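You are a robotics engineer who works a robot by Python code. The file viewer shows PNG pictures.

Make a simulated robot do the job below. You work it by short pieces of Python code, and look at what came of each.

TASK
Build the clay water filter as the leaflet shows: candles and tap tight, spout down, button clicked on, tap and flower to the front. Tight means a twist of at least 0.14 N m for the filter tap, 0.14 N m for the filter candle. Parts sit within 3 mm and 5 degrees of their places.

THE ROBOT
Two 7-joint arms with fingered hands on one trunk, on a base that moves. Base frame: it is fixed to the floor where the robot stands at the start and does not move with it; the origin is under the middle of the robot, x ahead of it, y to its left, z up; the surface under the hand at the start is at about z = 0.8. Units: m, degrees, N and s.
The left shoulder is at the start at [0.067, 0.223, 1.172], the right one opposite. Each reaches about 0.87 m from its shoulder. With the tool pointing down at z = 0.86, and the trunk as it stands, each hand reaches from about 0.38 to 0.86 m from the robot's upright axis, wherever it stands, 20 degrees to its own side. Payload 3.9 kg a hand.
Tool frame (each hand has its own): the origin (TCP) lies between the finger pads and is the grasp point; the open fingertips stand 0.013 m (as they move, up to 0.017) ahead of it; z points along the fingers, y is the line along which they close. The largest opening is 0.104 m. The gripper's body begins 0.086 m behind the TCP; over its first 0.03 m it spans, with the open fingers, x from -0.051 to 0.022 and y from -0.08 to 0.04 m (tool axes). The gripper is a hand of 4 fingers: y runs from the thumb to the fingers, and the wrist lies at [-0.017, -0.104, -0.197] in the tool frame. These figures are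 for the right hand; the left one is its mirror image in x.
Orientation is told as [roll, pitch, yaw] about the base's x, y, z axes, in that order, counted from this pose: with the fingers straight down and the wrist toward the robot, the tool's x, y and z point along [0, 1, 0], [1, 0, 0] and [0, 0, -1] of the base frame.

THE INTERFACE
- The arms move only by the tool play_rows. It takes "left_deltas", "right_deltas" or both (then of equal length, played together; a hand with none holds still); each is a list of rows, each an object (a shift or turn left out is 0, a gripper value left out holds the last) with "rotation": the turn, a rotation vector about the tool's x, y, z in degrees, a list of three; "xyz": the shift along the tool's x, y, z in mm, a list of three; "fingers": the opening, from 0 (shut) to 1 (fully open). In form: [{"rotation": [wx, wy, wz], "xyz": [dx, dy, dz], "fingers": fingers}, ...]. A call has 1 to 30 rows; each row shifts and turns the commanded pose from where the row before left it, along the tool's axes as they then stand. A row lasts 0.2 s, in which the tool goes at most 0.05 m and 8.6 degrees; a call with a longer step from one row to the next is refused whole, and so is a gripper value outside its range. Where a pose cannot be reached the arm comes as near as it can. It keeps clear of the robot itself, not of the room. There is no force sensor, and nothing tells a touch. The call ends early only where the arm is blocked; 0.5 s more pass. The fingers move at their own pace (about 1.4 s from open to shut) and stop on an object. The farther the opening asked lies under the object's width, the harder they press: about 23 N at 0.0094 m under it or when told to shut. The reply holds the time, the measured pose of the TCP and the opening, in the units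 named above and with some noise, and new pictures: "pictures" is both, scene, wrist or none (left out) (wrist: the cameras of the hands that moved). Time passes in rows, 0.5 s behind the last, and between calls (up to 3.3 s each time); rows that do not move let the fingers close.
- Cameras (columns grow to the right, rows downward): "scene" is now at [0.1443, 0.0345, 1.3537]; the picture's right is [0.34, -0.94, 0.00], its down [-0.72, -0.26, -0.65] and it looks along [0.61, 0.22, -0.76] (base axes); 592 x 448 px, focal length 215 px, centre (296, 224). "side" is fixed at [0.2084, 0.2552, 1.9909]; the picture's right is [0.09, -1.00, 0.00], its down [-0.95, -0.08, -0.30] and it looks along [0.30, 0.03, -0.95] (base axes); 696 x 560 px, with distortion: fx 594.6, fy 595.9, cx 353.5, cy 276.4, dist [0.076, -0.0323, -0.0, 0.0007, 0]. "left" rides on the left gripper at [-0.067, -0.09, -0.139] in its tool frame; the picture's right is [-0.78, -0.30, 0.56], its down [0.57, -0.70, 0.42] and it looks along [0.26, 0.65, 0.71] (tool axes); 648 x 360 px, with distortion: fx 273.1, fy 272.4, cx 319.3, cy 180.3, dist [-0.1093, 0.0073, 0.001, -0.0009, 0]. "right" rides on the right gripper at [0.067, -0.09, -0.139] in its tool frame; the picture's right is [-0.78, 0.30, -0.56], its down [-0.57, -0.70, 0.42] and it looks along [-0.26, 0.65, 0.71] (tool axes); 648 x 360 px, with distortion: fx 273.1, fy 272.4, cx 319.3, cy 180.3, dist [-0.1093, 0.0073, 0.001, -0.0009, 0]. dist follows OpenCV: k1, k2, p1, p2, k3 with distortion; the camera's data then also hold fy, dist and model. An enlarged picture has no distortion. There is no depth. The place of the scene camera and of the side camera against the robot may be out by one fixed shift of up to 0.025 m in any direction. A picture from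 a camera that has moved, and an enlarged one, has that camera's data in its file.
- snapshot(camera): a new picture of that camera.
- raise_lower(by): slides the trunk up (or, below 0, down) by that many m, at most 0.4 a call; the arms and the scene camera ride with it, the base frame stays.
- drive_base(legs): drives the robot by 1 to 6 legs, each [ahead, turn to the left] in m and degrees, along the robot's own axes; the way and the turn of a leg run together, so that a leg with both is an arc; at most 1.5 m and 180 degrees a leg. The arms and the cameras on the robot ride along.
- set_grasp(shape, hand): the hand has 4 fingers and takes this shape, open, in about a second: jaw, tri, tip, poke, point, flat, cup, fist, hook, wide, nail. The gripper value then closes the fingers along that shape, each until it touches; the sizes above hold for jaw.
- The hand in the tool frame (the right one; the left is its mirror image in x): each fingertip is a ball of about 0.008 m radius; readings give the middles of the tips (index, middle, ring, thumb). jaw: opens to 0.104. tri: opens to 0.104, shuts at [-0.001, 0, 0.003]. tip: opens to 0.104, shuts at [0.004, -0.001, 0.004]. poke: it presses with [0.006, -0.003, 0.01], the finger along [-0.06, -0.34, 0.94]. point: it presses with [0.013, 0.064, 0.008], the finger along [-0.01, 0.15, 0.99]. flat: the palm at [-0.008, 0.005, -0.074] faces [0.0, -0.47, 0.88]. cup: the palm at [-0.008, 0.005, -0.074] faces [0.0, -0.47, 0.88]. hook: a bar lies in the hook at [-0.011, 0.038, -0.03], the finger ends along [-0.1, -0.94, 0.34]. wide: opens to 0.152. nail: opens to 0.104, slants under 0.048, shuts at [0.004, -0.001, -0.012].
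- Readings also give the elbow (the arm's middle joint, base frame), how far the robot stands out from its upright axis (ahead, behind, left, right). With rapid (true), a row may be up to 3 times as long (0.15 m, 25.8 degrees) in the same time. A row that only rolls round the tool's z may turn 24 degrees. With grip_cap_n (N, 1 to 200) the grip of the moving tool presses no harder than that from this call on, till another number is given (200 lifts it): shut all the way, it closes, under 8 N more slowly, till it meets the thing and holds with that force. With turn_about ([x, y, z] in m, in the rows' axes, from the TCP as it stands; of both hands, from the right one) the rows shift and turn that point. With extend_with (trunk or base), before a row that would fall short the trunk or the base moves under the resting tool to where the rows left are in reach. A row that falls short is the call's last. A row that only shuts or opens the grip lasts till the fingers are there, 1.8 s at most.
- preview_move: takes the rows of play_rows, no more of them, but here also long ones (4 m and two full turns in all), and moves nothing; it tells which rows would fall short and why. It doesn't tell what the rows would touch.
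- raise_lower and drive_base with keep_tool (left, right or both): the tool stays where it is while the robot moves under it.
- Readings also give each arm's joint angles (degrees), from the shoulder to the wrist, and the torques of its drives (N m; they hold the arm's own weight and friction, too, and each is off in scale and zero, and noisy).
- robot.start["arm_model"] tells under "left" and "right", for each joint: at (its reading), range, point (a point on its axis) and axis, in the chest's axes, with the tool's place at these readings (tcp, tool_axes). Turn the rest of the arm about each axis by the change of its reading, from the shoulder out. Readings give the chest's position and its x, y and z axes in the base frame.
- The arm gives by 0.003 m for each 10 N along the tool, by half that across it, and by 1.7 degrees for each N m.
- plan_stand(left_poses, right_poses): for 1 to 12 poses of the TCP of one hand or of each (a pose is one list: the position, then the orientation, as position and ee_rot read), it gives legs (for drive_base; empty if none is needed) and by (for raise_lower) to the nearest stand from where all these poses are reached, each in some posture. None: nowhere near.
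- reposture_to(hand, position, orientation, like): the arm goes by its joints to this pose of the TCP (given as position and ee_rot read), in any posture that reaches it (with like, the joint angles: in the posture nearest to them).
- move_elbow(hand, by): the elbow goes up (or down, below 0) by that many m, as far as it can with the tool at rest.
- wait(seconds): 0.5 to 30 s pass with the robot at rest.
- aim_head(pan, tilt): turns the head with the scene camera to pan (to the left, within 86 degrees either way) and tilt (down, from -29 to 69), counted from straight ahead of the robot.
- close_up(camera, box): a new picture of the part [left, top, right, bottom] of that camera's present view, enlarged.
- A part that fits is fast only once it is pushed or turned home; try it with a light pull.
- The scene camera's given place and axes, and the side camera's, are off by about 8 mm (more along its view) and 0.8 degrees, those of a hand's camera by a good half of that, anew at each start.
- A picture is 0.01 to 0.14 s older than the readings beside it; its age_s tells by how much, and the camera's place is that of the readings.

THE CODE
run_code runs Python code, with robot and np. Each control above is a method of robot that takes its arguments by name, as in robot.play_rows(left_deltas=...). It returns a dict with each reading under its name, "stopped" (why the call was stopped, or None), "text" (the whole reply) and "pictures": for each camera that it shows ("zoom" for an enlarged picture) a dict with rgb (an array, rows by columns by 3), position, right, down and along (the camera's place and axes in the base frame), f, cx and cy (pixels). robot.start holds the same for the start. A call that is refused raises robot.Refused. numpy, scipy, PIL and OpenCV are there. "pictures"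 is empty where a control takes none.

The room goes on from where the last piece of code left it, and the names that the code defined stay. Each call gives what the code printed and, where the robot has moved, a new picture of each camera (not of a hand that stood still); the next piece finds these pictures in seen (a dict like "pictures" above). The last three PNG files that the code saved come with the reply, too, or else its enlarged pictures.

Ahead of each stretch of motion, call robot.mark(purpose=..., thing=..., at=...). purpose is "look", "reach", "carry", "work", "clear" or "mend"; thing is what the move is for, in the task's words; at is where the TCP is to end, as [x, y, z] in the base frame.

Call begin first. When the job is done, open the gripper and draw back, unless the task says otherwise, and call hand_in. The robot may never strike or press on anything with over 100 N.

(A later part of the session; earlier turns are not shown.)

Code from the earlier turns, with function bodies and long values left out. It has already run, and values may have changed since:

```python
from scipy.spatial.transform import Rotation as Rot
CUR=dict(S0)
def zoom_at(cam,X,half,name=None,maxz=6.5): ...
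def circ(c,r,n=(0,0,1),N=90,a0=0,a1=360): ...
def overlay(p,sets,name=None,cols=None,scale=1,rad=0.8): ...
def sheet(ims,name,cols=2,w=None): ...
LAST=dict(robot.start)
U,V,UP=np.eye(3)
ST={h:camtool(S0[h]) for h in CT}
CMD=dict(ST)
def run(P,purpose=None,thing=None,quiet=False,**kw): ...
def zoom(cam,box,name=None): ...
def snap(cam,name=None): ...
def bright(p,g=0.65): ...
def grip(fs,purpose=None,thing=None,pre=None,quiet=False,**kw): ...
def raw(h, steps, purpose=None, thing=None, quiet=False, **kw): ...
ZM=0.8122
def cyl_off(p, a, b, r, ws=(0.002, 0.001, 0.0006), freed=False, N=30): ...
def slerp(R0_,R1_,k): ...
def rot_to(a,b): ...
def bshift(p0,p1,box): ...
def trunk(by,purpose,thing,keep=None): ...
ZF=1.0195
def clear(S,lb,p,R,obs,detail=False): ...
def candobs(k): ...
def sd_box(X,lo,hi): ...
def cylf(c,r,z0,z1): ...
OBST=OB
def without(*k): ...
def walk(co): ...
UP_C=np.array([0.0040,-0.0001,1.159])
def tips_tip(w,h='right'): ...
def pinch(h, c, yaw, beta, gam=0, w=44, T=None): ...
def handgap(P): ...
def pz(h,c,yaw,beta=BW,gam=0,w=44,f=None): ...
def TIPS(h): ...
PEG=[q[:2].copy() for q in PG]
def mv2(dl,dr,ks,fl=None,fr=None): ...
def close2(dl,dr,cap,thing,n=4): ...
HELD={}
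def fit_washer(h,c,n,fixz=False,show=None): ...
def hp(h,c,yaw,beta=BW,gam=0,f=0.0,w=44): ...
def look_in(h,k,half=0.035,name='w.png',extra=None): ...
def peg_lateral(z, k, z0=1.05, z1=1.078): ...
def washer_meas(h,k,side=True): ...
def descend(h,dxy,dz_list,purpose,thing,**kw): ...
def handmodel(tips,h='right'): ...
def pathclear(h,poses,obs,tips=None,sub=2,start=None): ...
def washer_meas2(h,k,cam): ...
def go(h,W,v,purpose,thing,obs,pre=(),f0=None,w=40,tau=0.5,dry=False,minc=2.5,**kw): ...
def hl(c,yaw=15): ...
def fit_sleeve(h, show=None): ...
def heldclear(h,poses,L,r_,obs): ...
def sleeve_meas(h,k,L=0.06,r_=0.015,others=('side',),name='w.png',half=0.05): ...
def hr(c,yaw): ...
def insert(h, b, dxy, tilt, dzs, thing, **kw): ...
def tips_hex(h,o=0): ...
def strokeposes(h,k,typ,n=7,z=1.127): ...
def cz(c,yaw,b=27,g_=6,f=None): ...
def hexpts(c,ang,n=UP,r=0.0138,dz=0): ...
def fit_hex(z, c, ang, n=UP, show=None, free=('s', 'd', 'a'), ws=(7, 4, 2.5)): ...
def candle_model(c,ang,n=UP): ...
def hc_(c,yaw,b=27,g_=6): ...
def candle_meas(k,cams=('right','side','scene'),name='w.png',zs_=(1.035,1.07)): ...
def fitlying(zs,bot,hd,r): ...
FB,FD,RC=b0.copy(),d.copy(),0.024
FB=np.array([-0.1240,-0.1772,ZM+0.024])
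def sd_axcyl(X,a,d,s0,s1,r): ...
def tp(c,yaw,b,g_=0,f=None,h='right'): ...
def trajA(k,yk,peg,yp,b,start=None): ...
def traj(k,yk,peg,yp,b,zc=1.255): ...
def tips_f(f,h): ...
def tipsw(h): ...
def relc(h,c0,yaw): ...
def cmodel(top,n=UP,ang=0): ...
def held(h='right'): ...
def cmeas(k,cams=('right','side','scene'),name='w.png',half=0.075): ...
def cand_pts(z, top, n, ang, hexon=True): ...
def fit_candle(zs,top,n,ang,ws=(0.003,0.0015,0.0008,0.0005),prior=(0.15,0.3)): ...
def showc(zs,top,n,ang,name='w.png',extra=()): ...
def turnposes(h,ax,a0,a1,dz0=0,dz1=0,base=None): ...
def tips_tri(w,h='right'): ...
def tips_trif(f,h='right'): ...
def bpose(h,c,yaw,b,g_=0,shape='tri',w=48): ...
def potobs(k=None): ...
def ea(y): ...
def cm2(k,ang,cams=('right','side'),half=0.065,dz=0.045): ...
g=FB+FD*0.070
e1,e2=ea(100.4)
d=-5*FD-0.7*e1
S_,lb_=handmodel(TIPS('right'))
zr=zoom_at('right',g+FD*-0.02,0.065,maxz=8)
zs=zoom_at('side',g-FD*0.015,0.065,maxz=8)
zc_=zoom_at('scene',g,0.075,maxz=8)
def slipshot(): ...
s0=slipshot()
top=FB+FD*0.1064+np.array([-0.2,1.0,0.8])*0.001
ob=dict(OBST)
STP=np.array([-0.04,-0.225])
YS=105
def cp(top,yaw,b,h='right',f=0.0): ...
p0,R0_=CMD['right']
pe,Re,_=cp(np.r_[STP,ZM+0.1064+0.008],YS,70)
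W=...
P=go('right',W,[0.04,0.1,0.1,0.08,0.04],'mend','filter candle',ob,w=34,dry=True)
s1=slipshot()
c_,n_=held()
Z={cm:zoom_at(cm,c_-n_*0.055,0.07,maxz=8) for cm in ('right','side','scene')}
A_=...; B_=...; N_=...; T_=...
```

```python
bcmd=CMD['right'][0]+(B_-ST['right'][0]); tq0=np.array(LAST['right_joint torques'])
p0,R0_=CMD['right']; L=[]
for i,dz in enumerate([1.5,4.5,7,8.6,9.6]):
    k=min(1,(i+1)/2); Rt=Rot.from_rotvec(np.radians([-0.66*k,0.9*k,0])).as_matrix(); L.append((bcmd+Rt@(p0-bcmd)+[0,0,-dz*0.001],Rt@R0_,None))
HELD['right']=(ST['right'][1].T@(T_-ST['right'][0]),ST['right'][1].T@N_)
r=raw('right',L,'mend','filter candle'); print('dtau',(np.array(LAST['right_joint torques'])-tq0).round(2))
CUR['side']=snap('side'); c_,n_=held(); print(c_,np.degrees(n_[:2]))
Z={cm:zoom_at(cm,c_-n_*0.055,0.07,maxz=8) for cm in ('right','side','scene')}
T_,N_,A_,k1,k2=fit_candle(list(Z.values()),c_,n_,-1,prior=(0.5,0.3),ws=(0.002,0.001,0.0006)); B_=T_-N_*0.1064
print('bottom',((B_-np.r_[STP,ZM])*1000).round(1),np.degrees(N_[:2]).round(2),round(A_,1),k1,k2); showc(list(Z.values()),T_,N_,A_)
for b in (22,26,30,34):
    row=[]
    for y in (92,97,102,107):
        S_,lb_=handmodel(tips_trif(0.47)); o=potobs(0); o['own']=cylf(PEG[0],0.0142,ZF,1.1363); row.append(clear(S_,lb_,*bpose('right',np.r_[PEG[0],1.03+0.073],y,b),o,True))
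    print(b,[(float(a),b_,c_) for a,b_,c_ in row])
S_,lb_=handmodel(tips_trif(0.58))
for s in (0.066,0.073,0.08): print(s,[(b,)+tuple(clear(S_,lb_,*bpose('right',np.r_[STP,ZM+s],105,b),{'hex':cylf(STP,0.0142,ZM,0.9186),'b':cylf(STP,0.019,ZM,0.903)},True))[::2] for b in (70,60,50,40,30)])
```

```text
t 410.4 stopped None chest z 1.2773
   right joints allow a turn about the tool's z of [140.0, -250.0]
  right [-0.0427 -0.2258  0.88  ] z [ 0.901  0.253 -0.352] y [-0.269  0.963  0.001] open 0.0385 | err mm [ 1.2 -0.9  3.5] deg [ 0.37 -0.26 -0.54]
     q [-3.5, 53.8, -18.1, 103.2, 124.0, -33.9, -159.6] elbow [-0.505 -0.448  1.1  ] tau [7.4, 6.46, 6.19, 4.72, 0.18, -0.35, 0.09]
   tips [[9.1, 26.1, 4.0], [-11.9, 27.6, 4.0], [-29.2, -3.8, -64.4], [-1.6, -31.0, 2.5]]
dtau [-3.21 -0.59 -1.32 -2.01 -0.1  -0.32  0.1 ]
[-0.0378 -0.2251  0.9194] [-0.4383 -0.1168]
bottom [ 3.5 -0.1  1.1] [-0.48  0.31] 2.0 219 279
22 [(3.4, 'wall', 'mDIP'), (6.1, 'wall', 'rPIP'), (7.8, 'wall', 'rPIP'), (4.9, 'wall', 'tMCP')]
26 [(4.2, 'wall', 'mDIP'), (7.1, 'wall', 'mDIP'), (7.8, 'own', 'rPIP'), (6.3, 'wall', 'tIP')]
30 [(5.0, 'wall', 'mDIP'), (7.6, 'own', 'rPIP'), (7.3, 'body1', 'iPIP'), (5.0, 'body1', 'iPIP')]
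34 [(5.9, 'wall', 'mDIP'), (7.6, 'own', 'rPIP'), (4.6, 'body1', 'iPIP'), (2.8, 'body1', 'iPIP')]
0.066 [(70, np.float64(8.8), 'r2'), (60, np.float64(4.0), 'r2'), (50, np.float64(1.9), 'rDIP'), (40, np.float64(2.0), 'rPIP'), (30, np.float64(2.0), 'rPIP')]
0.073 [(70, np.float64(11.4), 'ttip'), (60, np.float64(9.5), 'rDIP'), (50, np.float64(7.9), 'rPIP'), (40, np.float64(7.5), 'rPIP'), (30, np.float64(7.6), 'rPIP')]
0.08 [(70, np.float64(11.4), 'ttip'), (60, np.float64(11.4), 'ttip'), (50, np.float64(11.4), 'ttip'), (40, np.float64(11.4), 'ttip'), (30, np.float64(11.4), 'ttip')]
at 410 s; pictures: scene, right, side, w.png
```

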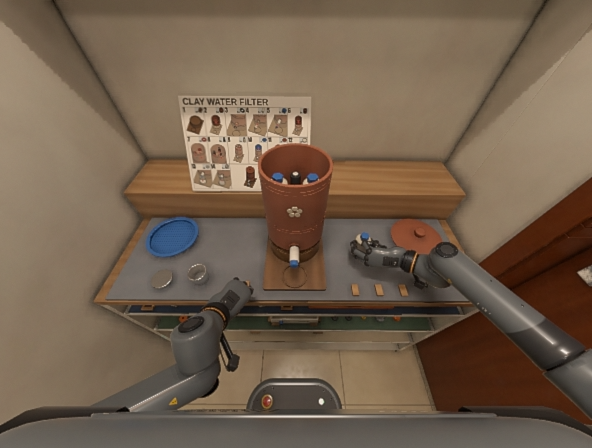

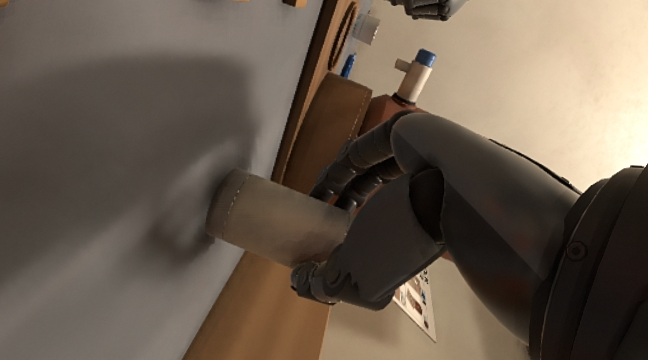

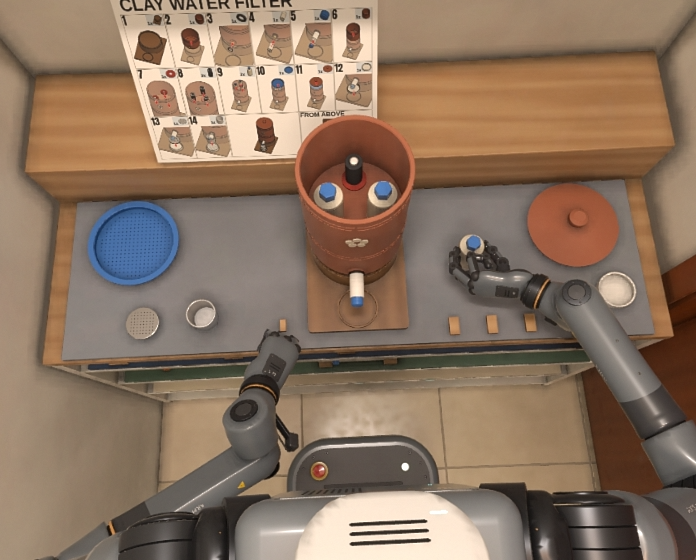

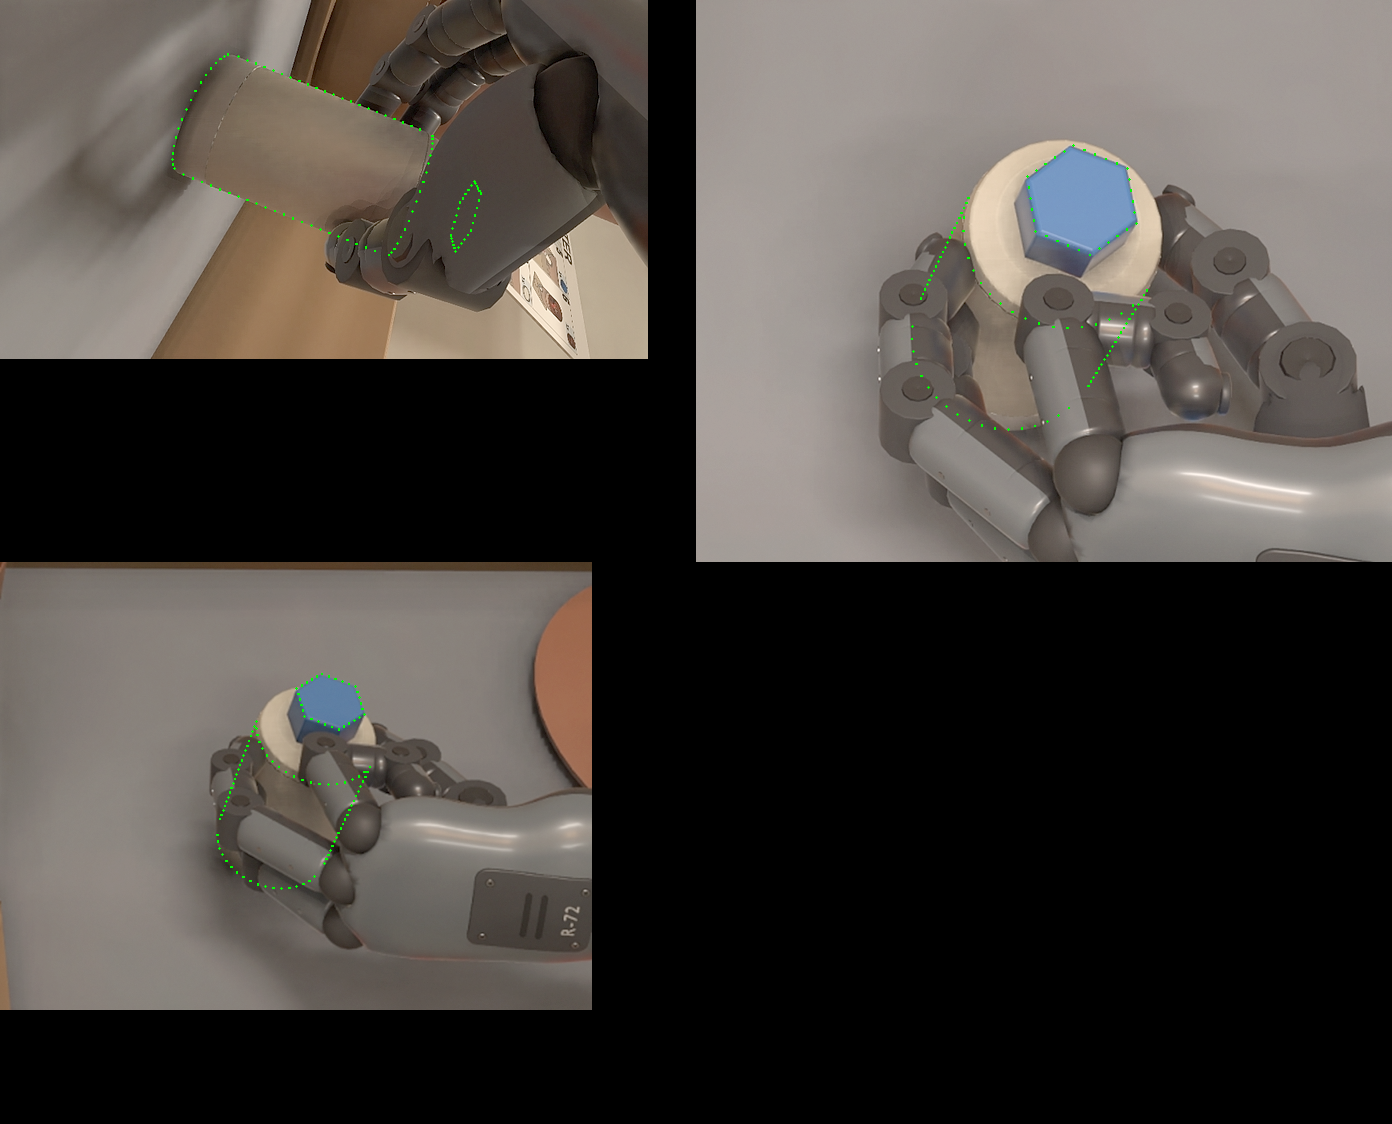

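```python
SC=np.array([-0.0369,-0.2249]); c=np.r_[SC,ZM+0.0725]
r=grip({'right':0.58},'mend','filter candle',pre={'right':[0,0,0.0018]})
assert TIPS('right')[3,1]<-36
ob['hex']=cylf(SC,0.0142,ZM,0.9186); ob['b']=cylf(SC,0.021,ZM,0.903)
e1,e2=ea(105); off=-0.0008*e1
W=[tp(c+off+[0,0,0.004],105,60,f=0.58),tp(c+off+[0,0,0.003],105,38,f=0.58),tp(c+off,105,29,f=0.58)]
P=go('right',W,[0.03,0.05,0.05],'mend','filter candle',ob,w=34)
CUR['side']=snap('side'); CT0=np.r_[SC,0.9186]
Z={cm:zoom_at(cm,CT0-[0,0,0.055],0.07,maxz=8) for cm in ('right','side','scene')}
for cs in (['right'],['side','scene']):
    T_,N_,A_,k1,k2=fit_candle([Z[c_] for c_ in cs],CT0,UP,0,prior=(0.7,3),ws=(0.003,0.0015,0.0006)); print(cs,((T_-CT0)*1000).round(1),np.degrees(N_[:2]).round(2),round(A_,1),k1,k2)
showc(list(Z.values()),T_,N_,A_,extra=[tipsw('right')]); relc('right',c,105)
```

```text
t 412.1 stopped None chest z 1.2773
   right joints allow a turn about the tool's z of [140.0, -250.0]
  right [-0.0428 -0.225   0.8799] z [ 0.9    0.253 -0.354] y [-0.27   0.963  0.001] open 0.0602 | err mm [ 1.1 -0.1  1.5] deg [ 0.29 -0.13 -0.5 ]
     q [-3.4, 54.0, -18.2, 103.4, 123.9, -33.8, -159.4] elbow [-0.505 -0.453  1.096] tau [9.7, 8.17, 6.42, 5.68, 0.2, -0.05, 0.0]
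   tips right [[9.4, 37.0, 4.2], [-10.4, 38.0, 3.9], [-30.3, -6.8, -54.7], [-0.3, -40.6, 2.8]]
10 every row is in reach (6.8, 'hex', 'rPIP', 9)
right worst err 0.0000 margin 15.72
t 414.5 stopped None chest z 1.279
   right joints allow a turn about the tool's z of [110.0, -210.0]
  right [-0.0385 -0.2255  0.8875] z [ 0.462  0.138 -0.876] y [-0.271  0.963  0.009] open 0.0602 | err mm [0.2 0.  0.1] deg [-0.1   0.16 -0.31]
     q [28.5, 68.6, -45.5, 102.3, 107.8, -45.6, -99.8] elbow [-0.394 -0.473  1.189] tau [14.6, 7.62, 7.76, 2.76, -0.34, 0.13, 0.2]
[[9.4, 37.0, 4.2], [-10.4, 38.0, 3.9], [-29.8, -7.2, -53.8], [-0.3, -40.6, 2.8]]
['right'] [-0.3  0.9 -1.2] [-0.33 -0.47] -22.4 85 92
['side', 'scene'] [-1.4  1.1  0.7] [-0.94  0.8 ] -22.3 116 142
    i along 36.8 across 8.4 up -5.0  radial 37.8
    m along 37.9 across -8.8 up 4.8  radial 39.0
    r along -7.9 across 1.5 up 64.3  radial 8.1
    t along -40.7 across -0.4 up 0.1  radial 40.7
at 414 s; pictures: scene, right, side, w.png
```

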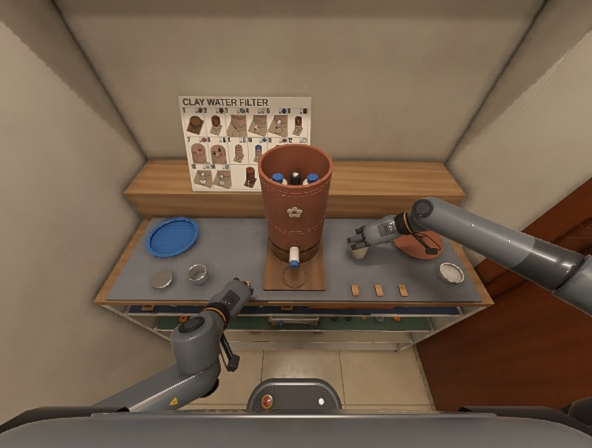

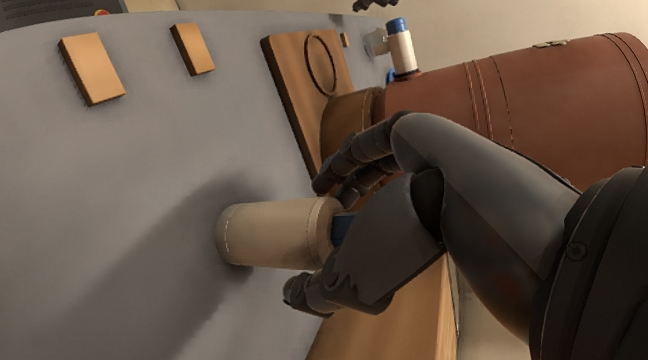

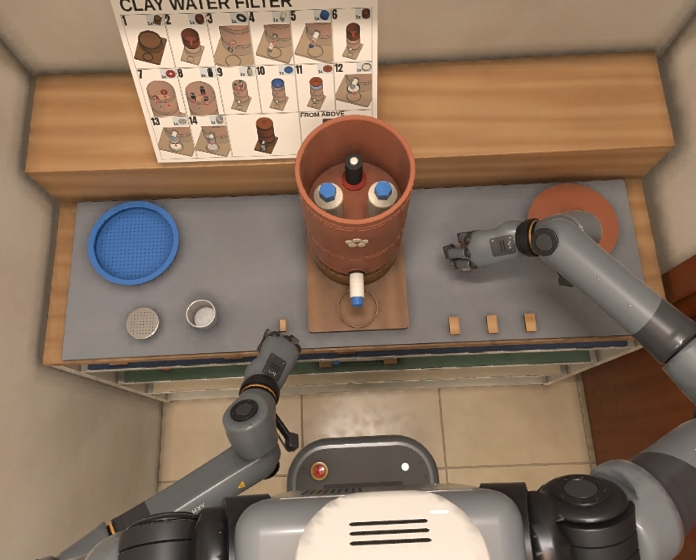

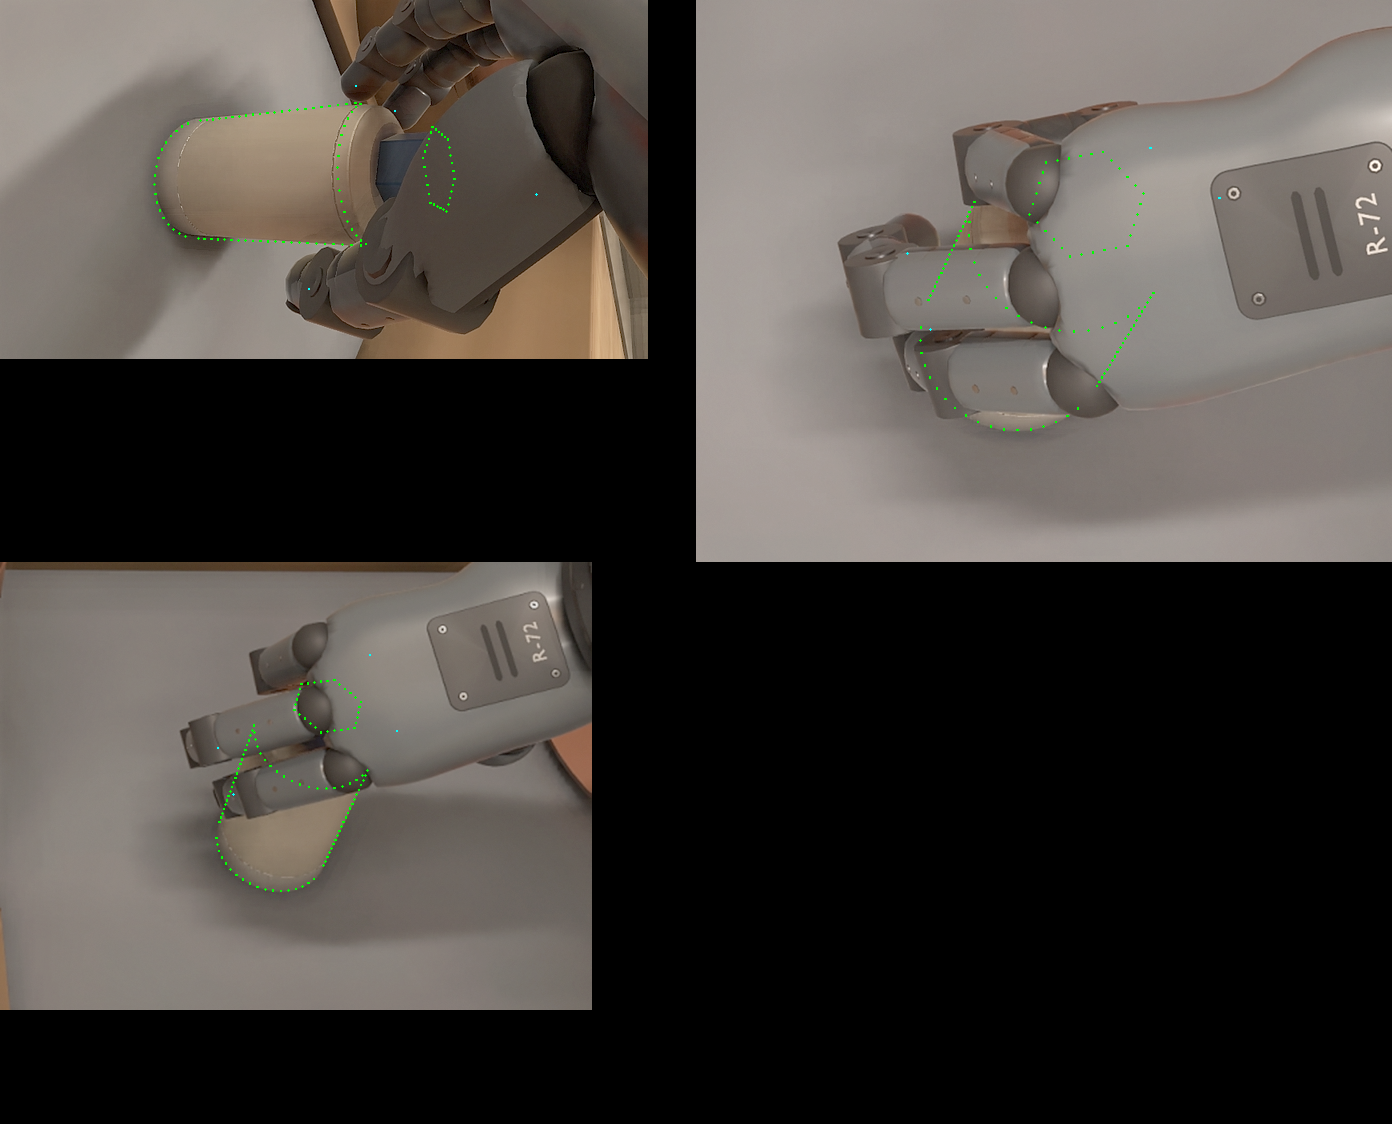

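```python
r=close2(None,1.6*e1,16,'filter candle',n=2); relc('right',c,105)
zr=zoom_at('right',CT0-[0,0,0.055],0.07,maxz=8)
T_,N_,A_,k1,k2=fit_candle([zr],CT0,UP,0,prior=(0.7,3),ws=(0.003,0.0015,0.0006)); print(((T_-CT0)*1000).round(1),np.degrees(N_[:2]).round(2),k1,k2)
T=TIPS('right'); gap=(T[0,1]+T[1,1])/2-T[3,1]; print('gap',gap); assert 53<gap<60
top=np.r_[(T_-N_*0.05)[:2],0.9186]; HELD['right']=(ST['right'][1].T@(top-ST['right'][0]),ST['right'][1].T@UP)
def slipshot(): return zoom('right',[195,160,447,300])
s0=slipshot()
r=trunk(0.19,'carry','filter candle')
s1=slipshot(); sheet([bright(s0,0.7),bright(s1,0.7)],'w.png'); print(TIPS('right').round(1).tolist())
ob=dict(OBST); ob.update(potobs(0)); pk_=PEG[0]
W=[cp([-0.02,-0.185,1.265],104,29),cp([0.015,-0.10,1.292],102,29),cp([pk_[0]-0.008,pk_[1]-0.005,1.290],101,29),cp(np.r_[pk_-[0.002,0],1.255],100,29),cp(np.r_[pk_-[0.002,0],1.215],100,29)]
P=go('right',W,[0.2,0.2,0.15,0.1,0.07],'carry','filter candle',ob,dry=True)
print(heldclear('right',P['right'],0.1064,RC,ob))
```

```text
t 416.8 stopped None chest z 1.279
   right joints allow a turn about the tool's z of [40.0, -210.0]
  right [-0.0384 -0.2246  0.8875] z [ 0.462  0.136 -0.877] y [-0.27   0.963  0.007] open 0.0378 | err mm [ 0.8 -0.7  0.1] deg [-0.25  0.19 -0.36]
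     q [28.4, 68.7, -45.6, 102.8, 107.5, -45.4, -99.4] elbow [-0.394 -0.473  1.189] tau [15.22, 7.43, 8.46, 2.82, -0.12, 0.26, 0.0]
[[8.9, 25.8, 4.3], [-10.4, 26.3, 3.7], [-29.9, -7.0, -60.3], [-1.8, -29.6, 2.8]] [[-0.0509, -0.2013, 0.8796], [-0.0276, -0.2523, 0.8857]]
    i along 26.4 across 7.4 up -5.1  radial 27.5
    m along 27.1 across -9.2 up 4.7  radial 28.6
    r along -6.9 across 4.1 up 70.0  radial 8.0
    t along -28.9 across -1.9 up 1.0  radial 29.0
[-0.2 -0.3 -0.9] [-0.58 -0.58] 86 93
gap 55.650000000000006
t 419.6 stopped None chest z 1.4677
  left [-0.2177  0.1656  1.0486] z [ 0.341  0.304 -0.89 ] y [ 0.81  -0.576  0.114] open 0.0324 | err mm [ 1.4  0.4 -1.1] deg [ 0.03 -0.15  0.31]
     q [-16.6, 54.6, -52.2, 130.4, -34.1, -51.8, 40.6] elbow [-0.574  0.444  1.287] tau [1.98, 4.42, 2.69, 8.18, -0.81, 0.08, 0.12]
  right [-0.0381 -0.2232  1.0769] z [ 0.461  0.138 -0.877] y [-0.27   0.963  0.009] open 0.0377 | err mm [ 1.   0.7 -0.5] deg [-0.13  0.22 -0.34]
     q [28.9, 68.8, -46.1, 102.7, 107.8, -45.1, -99.5] elbow [-0.394 -0.473  1.378] tau [15.35, 8.42, 9.51, 3.53, -0.16, 0.24, 0.1]
[[8.9, 25.8, 4.3], [-10.4, 26.3, 3.7], [-29.8, -5.5, -64.2], [0.0, -30.3, 3.5]]
17 every row is in reach (22.8, 'wall', 'ttip', 16)
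   r 0 [ 29.  69. -46. 103. 107. -45. -98.] e 0.0000 elbow [-0.39 -0.48  1.38]
   r 8 [ 56.  57. -50. 107.  91. -53. -60.] e 0.0000 elbow [-0.29 -0.42  1.41]
   r 16 [ 56.  43. -58.  95.  80. -47. -57.] e 0.0000 elbow [-0.26 -0.36  1.38]
right worst err 0.0000 margin 30.96
not run
(11.6, 'wall', 13)
at 420 s; pictures: scene, right, left, side, w.png
```

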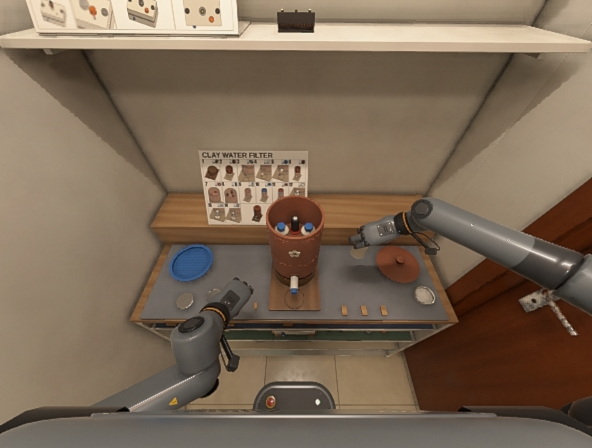

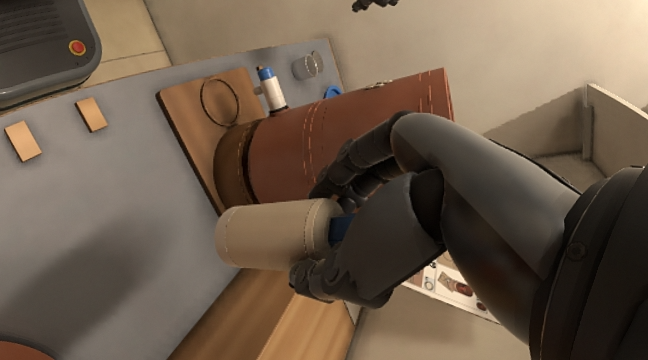

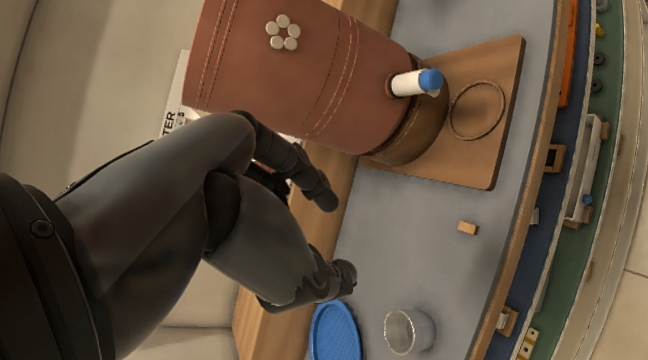

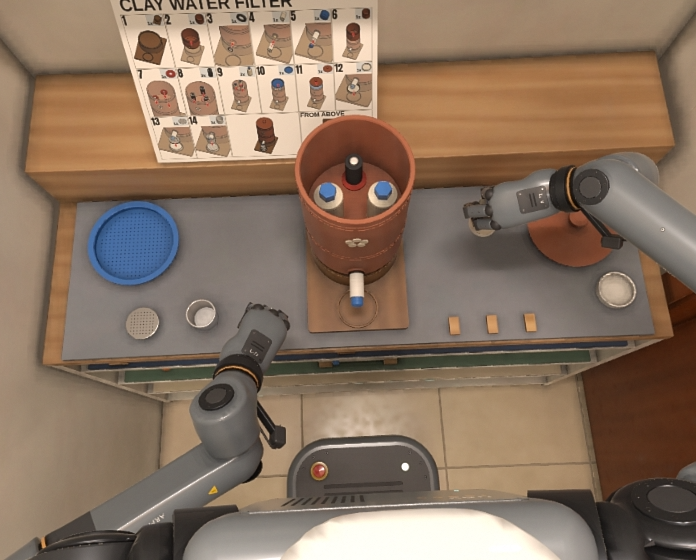

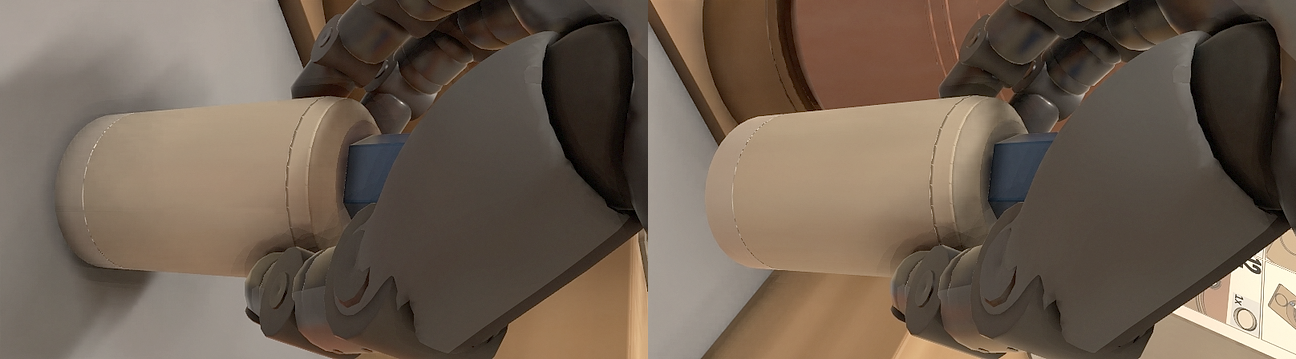

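```python
run(P,'carry','filter candle'); print(TIPS('right').round(1).tolist())
CUR['side']=snap('side'); s2=slipshot(); c_,n_=held(); print('model bottom',((c_-n_*0.1064-np.r_[PEG[0],1.09])*1000).round(1),np.degrees(n_[:2]).round(2))
e1,e2=ea(100); n0=n_+e2*0.025; n0/=np.linalg.norm(n0); t0=c_-n_*0.035+n0*0.035
Z={cm:zoom_at(cm,c_-n_*0.08,0.075,maxz=8) for cm in ('right','side','scene')}
for cs in (['right'],['side','scene'],['right','side','scene']):
    T_,N_,A_,k1,k2=fit_candle([Z[c] for c in cs],t0,n0,-3,prior=(0.5,0.3)); B_=T_-N_*0.1064
    print(cs,'top',((T_-np.r_[PEG[0],1.215])*1000).round(1),'bottom',((B_[:2]-PEG[0])*1000).round(1),np.degrees(N_[:2]).round(2),round(A_,1),k1,k2)
for cm in Z:
    so=cyl_off(Z[cm],np.r_[PEG[0],1.035],np.r_[PEG[0],1.075],0.015,ws=(0.003,0.0015,0.0008))
    if so: print(cm,'sleeve',so[0].round(2),so[1][0].round(2),len(so[2]))
showc(list(Z.values()),T_,N_,A_,extra=[np.vstack([circ(np.r_[PEG[0],zz],0.015,N=30) for zz in (1.0235,1.0835)]+[circ(np.r_[PEG[0],1.09],0.007,N=20),circ(UP_C,0.084,N=120),circ(UP_C,0.092,N=120)])])
```

```text
t 423.2 stopped None chest z 1.4672
   right joints allow a turn about the tool's z of [120.0, -170.0]
  right [ 0.051  -0.0013  1.1841] z [ 0.47   0.101 -0.877] y [-0.192  0.981  0.01 ] open 0.0375 | err mm [ 0.4 -0.6  0.2] deg [0.18 0.04 0.05]
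     q [56.9, 43.7, -58.8, 95.1, 81.6, -46.1, -57.5] elbow [-0.262 -0.363  1.38 ] tau [20.19, 3.39, 10.12, 3.93, -0.91, 0.73, 0.03]
[[8.9, 25.8, 4.3], [-10.4, 26.3, 3.7], [-29.8, -5.5, -64.2], [0.0, -30.3, 3.5]]
model bottom [-1.6 -0.4 18.8] [ 0.04 -0.18]
['right'] top [-2.9 -1.2 -1.1] bottom [1.3 0.9] [-2.24 -1.12] -37.7 88 93
['side', 'scene'] top [-2.9 -0.8 -0.8] bottom [2.9 0.3] [-3.12 -0.59] 11.0 156 169
['right', 'side', 'scene'] top [-4.1 -1.   0.2] bottom [1.9 0.3] [-3.21 -0.72] -9.8 194 246
right sleeve [ 0.72 -0.69  0.  ] -1.28 49
side sleeve [-0.05 -1.    0.  ] 0.0 60
scene sleeve [-0. -1.  0.] 0.11 58
at 423 s; pictures: scene, right, side, w.png
```

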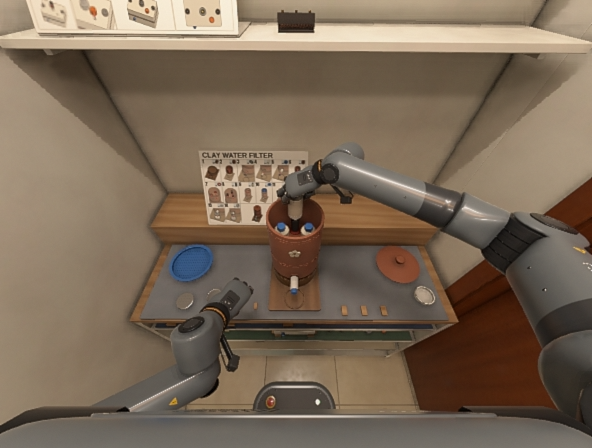

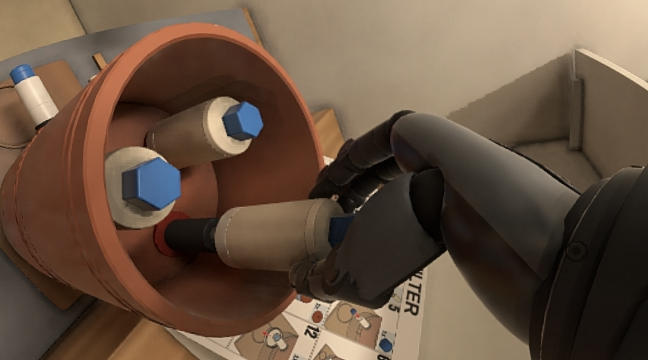

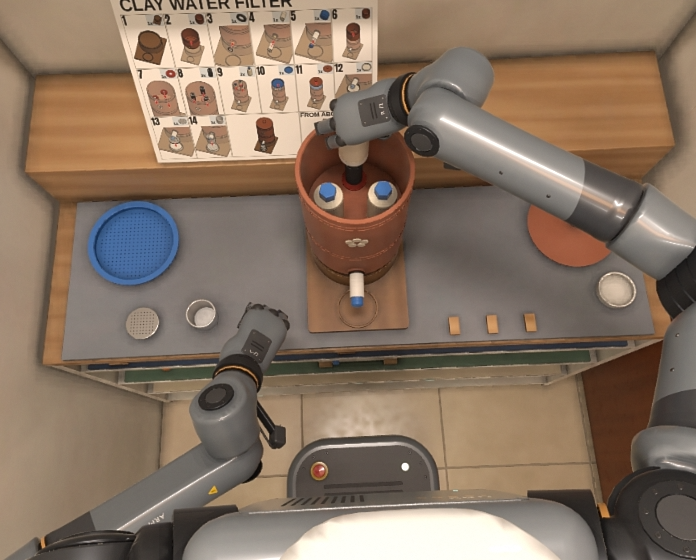

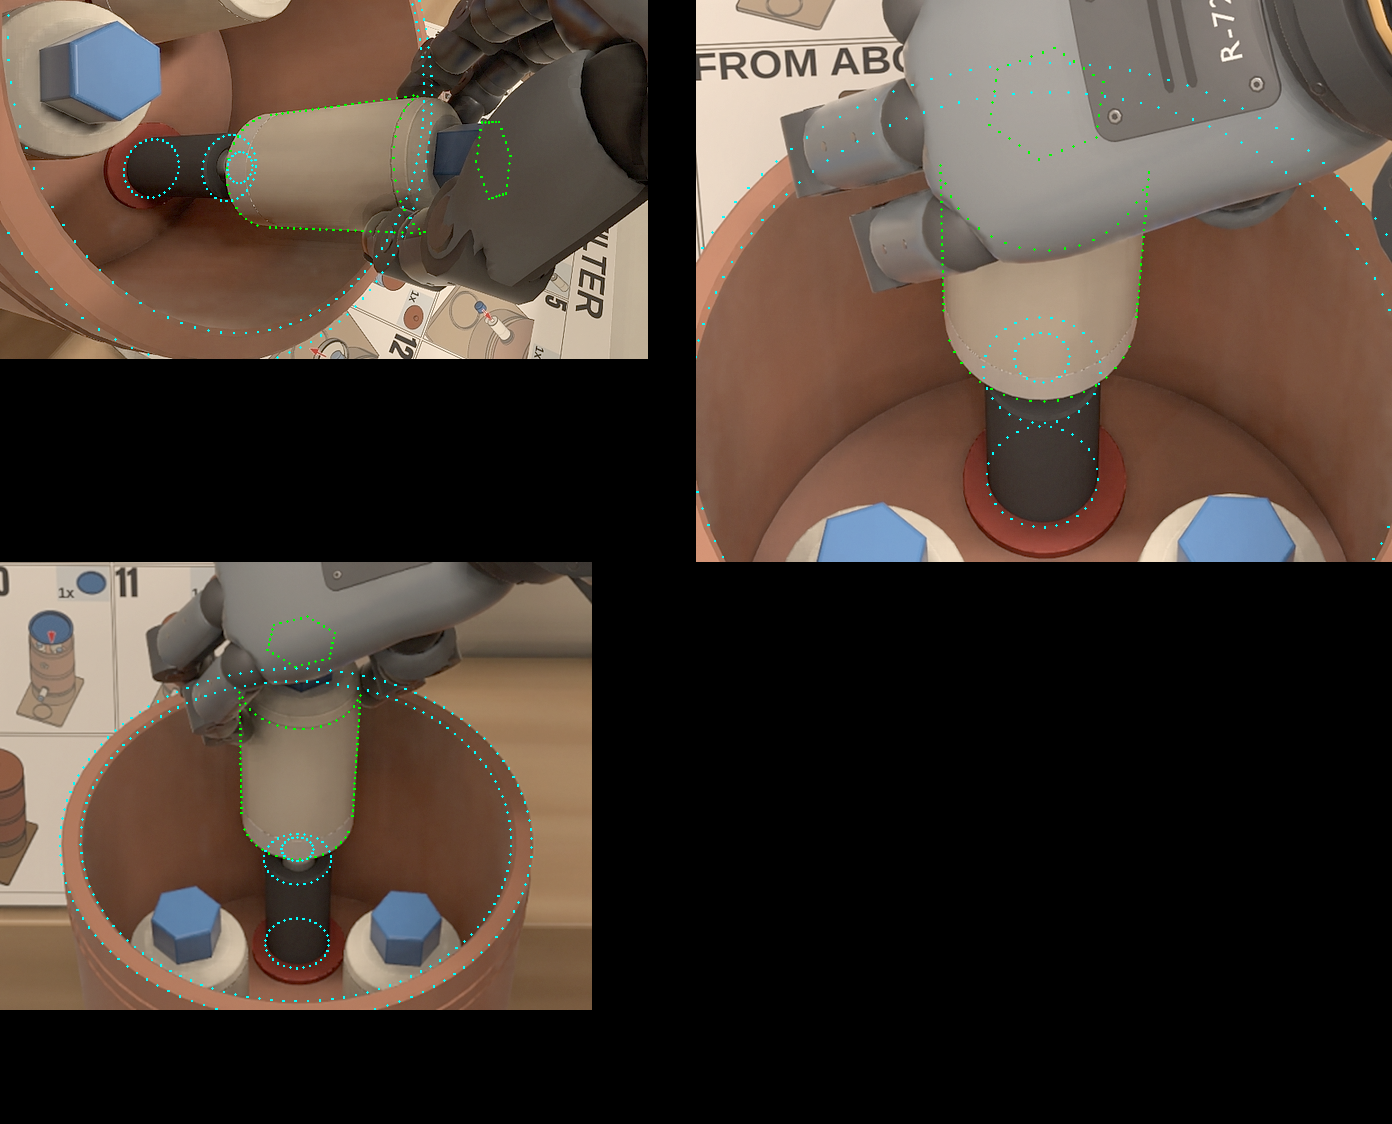

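```python
N_=np.array([np.radians(-2.9),np.radians(-0.65),1]); N_/=np.linalg.norm(N_); B_=np.r_[PEG[0]+[0.0019,0.0004],1.215-0.0005-0.1063]; T_=B_+N_*0.1064
HELD['right']=(ST['right'][1].T@(T_-ST['right'][0]),ST['right'][1].T@N_)
bcmd=CMD['right'][0]+(B_-ST['right'][0])
Rn=rot_to(N_,UP)@ST['right'][1]; S_,lb_=handmodel(TIPS('right')); S2,lb2=handmodel(tips_trif(0.47))
Rf=Rn; pf=np.r_[PEG[0],1.135]-Rf@HELD['right'][0]; print(clear(S_,lb_,pf,Rf,potobs(0),True),clear(S2,lb2,pf,Rf,potobs(0),True))
r=insert('right',bcmd,(-2.0,-0.3),(-2.9,-0.65),[2,7,12,16,17],'filter candle')
CUR['side']=snap('side')
Z,T_,N_,A_=cm2(0,-3,cams=('right','side','scene'),dz=0.025)
T2,N2,_,k1,k2=fit_candle([Z['side'],Z['scene']],T_,N_,-3,prior=(0.5,0.3),ws=(0.002,0.001,0.0006)); print('side+scene bottom',(((T2-N2*0.1064)[:2]-PEG[0])*1000).round(1),np.degrees(N2[:2]).round(2),T2[2])
s4=slipshot(); print('creep',bshift(s2,s4,(270,100,400,200)))
```

```text
(np.float64(11.1), 'wall', 'rPIP') (np.float64(8.8), 'wall', 'mDIP')
clearance (13.3, 'wall', 'ttip', 4)
t 424.5 stopped None chest z 1.4672
   right joints allow a turn about the tool's z of [130.0, -160.0]
  right [0.0534 0.0002 1.167 ] z [ 0.428  0.093 -0.899] y [-0.19   0.982  0.011] open 0.0375 | err mm [ 1.   0.3 -0.1] deg [ 0.34 -0.08 -0.08]
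     q [57.2, 41.5, -59.1, 91.1, 83.9, -47.6, -59.3] elbow [-0.261 -0.352  1.376] tau [20.59, 2.62, 9.83, 3.4, -0.69, 0.77, -0.02]
   tips [[8.9, 25.8, 4.3], [-10.4, 26.3, 3.7], [-29.8, -5.5, -64.2], [0.0, -30.3, 3.5]]
model bottom [ 0.7  1.2 67.4] tilt [-0.12 -0.16]
('right',) top [ 1.   0.6 66.8] bottom [0.3 1.9] [ 0.35 -0.68] -12.7 85 92
('right', 'side', 'scene') top [-1.3  0.1 69.8] bottom [-0.1 -0. ] [-0.65  0.07] -18.3 173 245
sleeve [ 0.73 -0.68  0.  ] -1.85 43 candle bottom that way -0.04
side+scene bottom [ 0.8 -0.1] [-0.    0.01] 1.1986258597949846
creep (np.float64(-0.1), np.float64(-0.1), 0.99)
at 425 s; pictures: scene, right, side, w.png
```

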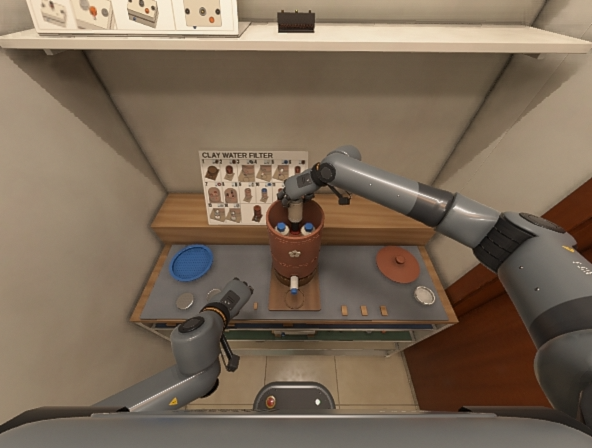

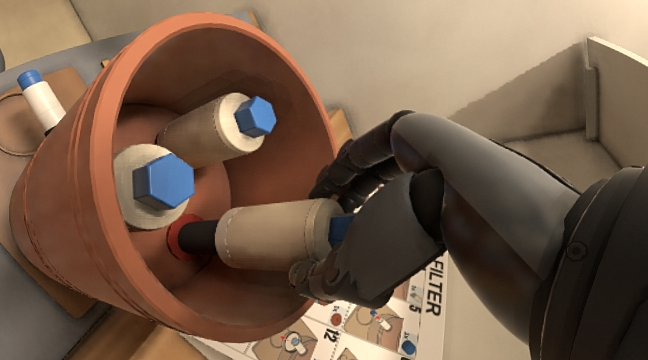

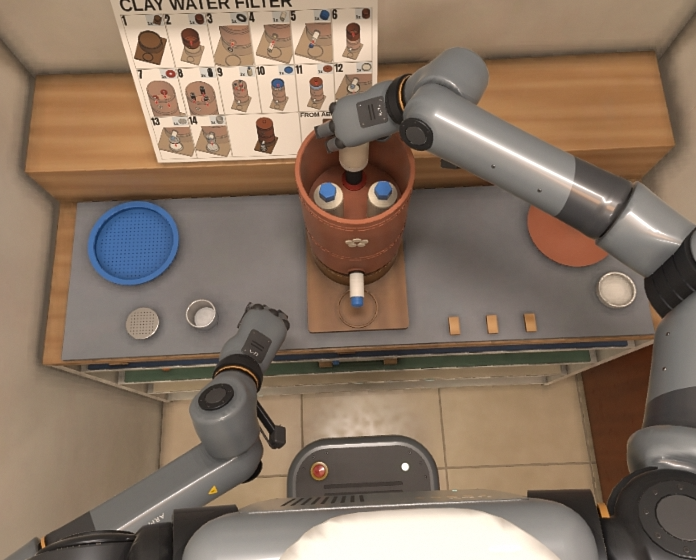

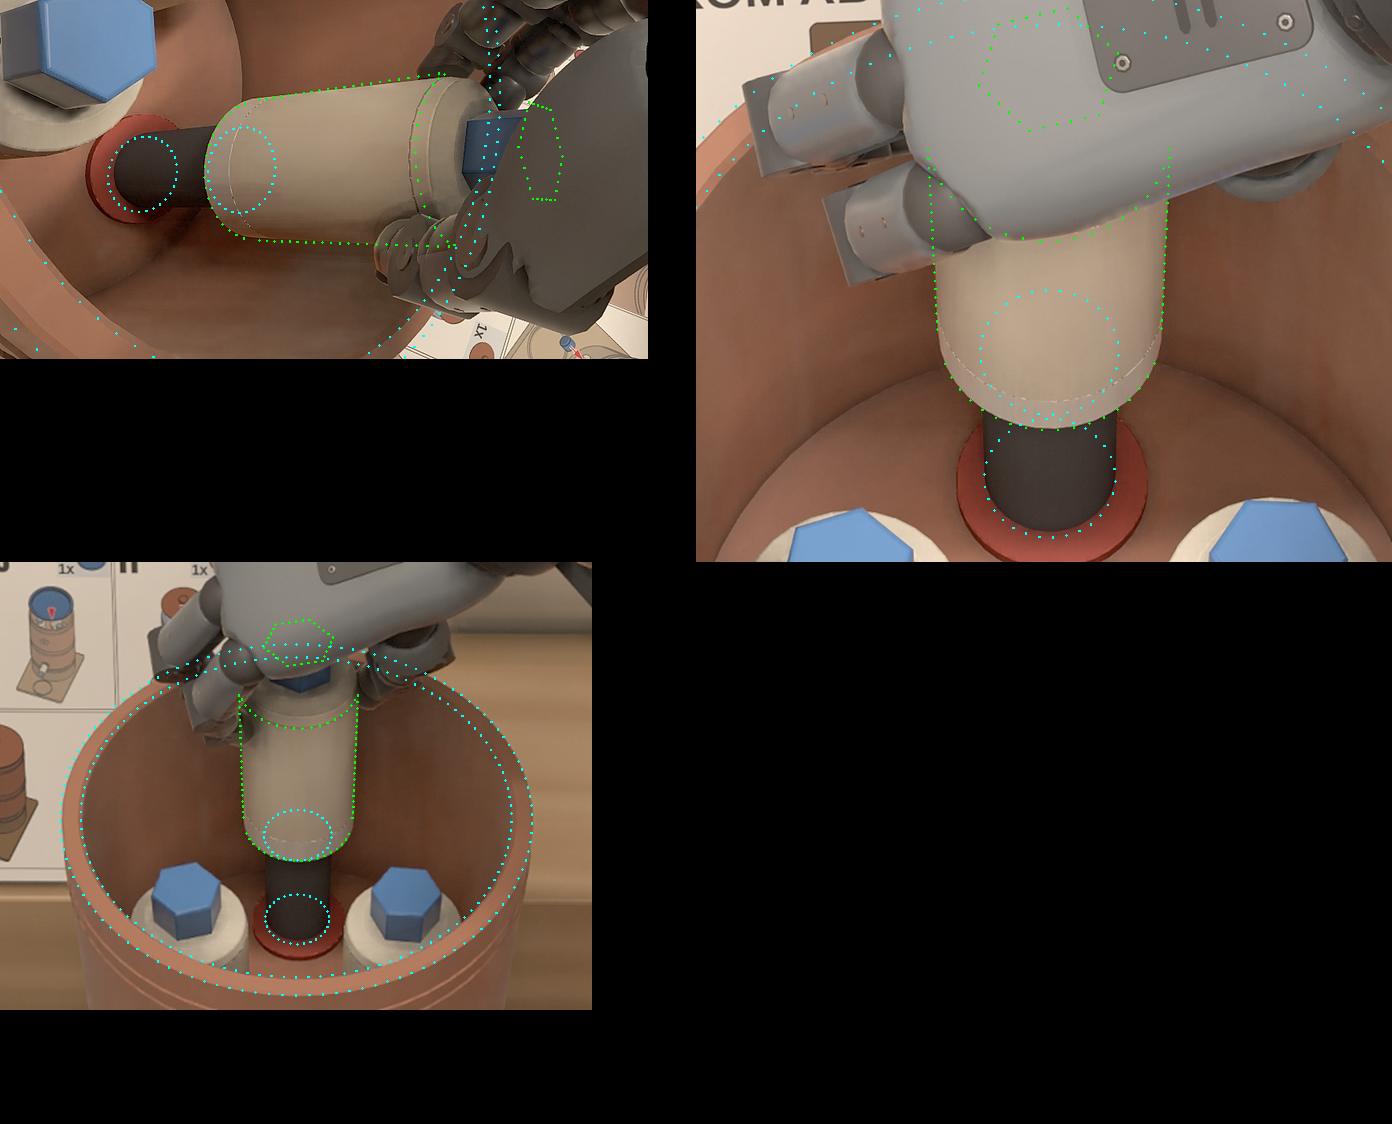

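```python
tq0=np.array(LAST['right_joint torques'])
r=descend('right',(-0.4,0.2),[1.5,4,7,11,15,20],'carry','filter candle')
s5=slipshot(); b1=bshift(s4,s5,(270,100,400,200)); print(b1,'dtau',(np.array(LAST['right_joint torques'])-tq0).round(2))
c_,n_=held(); err=(ST['right'][0]-CMD['right'][0])[2]*1000; dz=(c_[2]-1.13)*1000; print('model top',((c_-np.r_[PEG[0],1.13])*1000).round(1))
if abs(b1[0])<4 and abs(b1[1])<4 and err<2.5:
    D=dz-5.8; r=descend('right',(0,0),[D*k for k in (0.08,0.25,0.43,0.6,0.74,0.85,0.92,0.97,1.0)],'carry','filter candle')
    s6=slipshot(); print(bshift(s5,s6,(270,100,400,200)),'dtau',(np.array(LAST['right_joint torques'])-tq0).round(2))
CUR['side']=snap('side'); Z,T_,N_,A_=cm2(0,-3,cams=('right','side','scene'),dz=0.06)
```

```text
clearance (11.2, 'wall', 'mDIP', 5)
t 426.1 stopped None chest z 1.4675
   right joints allow a turn about the tool's z of [110.0, -160.0]
  right [0.0535 0.0006 1.1492] z [ 0.427  0.092 -0.899] y [-0.189  0.982  0.01 ] open 0.0375 | err mm [1.4 0.6 2.1] deg [ 0.29 -0.07 -0.11]
     q [57.0, 41.1, -61.2, 89.9, 84.2, -45.3, -60.3] elbow [-0.262 -0.351  1.37 ] tau [20.18, 4.08, 9.46, 4.5, -0.8, 0.72, 0.12]
   tips [[8.9, 25.8, 4.3], [-10.4, 26.3, 3.7], [-29.8, -5.5, -64.2], [0.0, -30.3, 3.5]]
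(np.float64(-0.0), np.float64(-0.0), 1.0) dtau [-0.41  1.46 -0.37  1.1  -0.11 -0.05  0.14]
model top [ 0.5  1.4 49.5]
clearance (11.2, 'wall', 'mDIP', 0)
t 428.1 stopped None chest z 1.4668
   right joints allow a turn about the tool's z of [100.0, -160.0]
  right [ 0.0516 -0.0002  1.1079] z [ 0.428  0.092 -0.899] y [-0.189  0.982  0.01 ] open 0.0375 | err mm [-0.4 -0.3  4.5] deg [ 0.28 -0.1  -0.08]
     q [54.4, 38.0, -62.5, 85.4, 83.4, -42.6, -64.0] elbow [-0.262 -0.338  1.352] tau [19.63, 3.29, 9.1, 3.35, -1.01, 1.07, 0.06]
   tips [[8.9, 25.8, 4.3], [-10.4, 26.3, 3.7], [-29.8, -5.5, -64.2], [0.0, -30.3, 3.5]]
(np.float64(-0.9), np.float64(-1.6), 0.97) dtau [-0.96  0.67 -0.73 -0.05 -0.32  0.3   0.08]
model bottom [-1.1  0.8  8.3] tilt [-0.14 -0.09]
('right',) top [-1.1  0.6  7.3] bottom [-1.7  0.9] [ 0.28 -0.2 ] -3.9 51 61
('right', 'side', 'scene') top [-2.2  0.2  8.2] bottom [-0.8 -0.1] [-0.75  0.19] -16.6 179 224
sleeve [ 0.73 -0.68  0.  ] -1.77 8 candle bottom that way -0.51
at 428 s; pictures: scene, right, side, w.png
```

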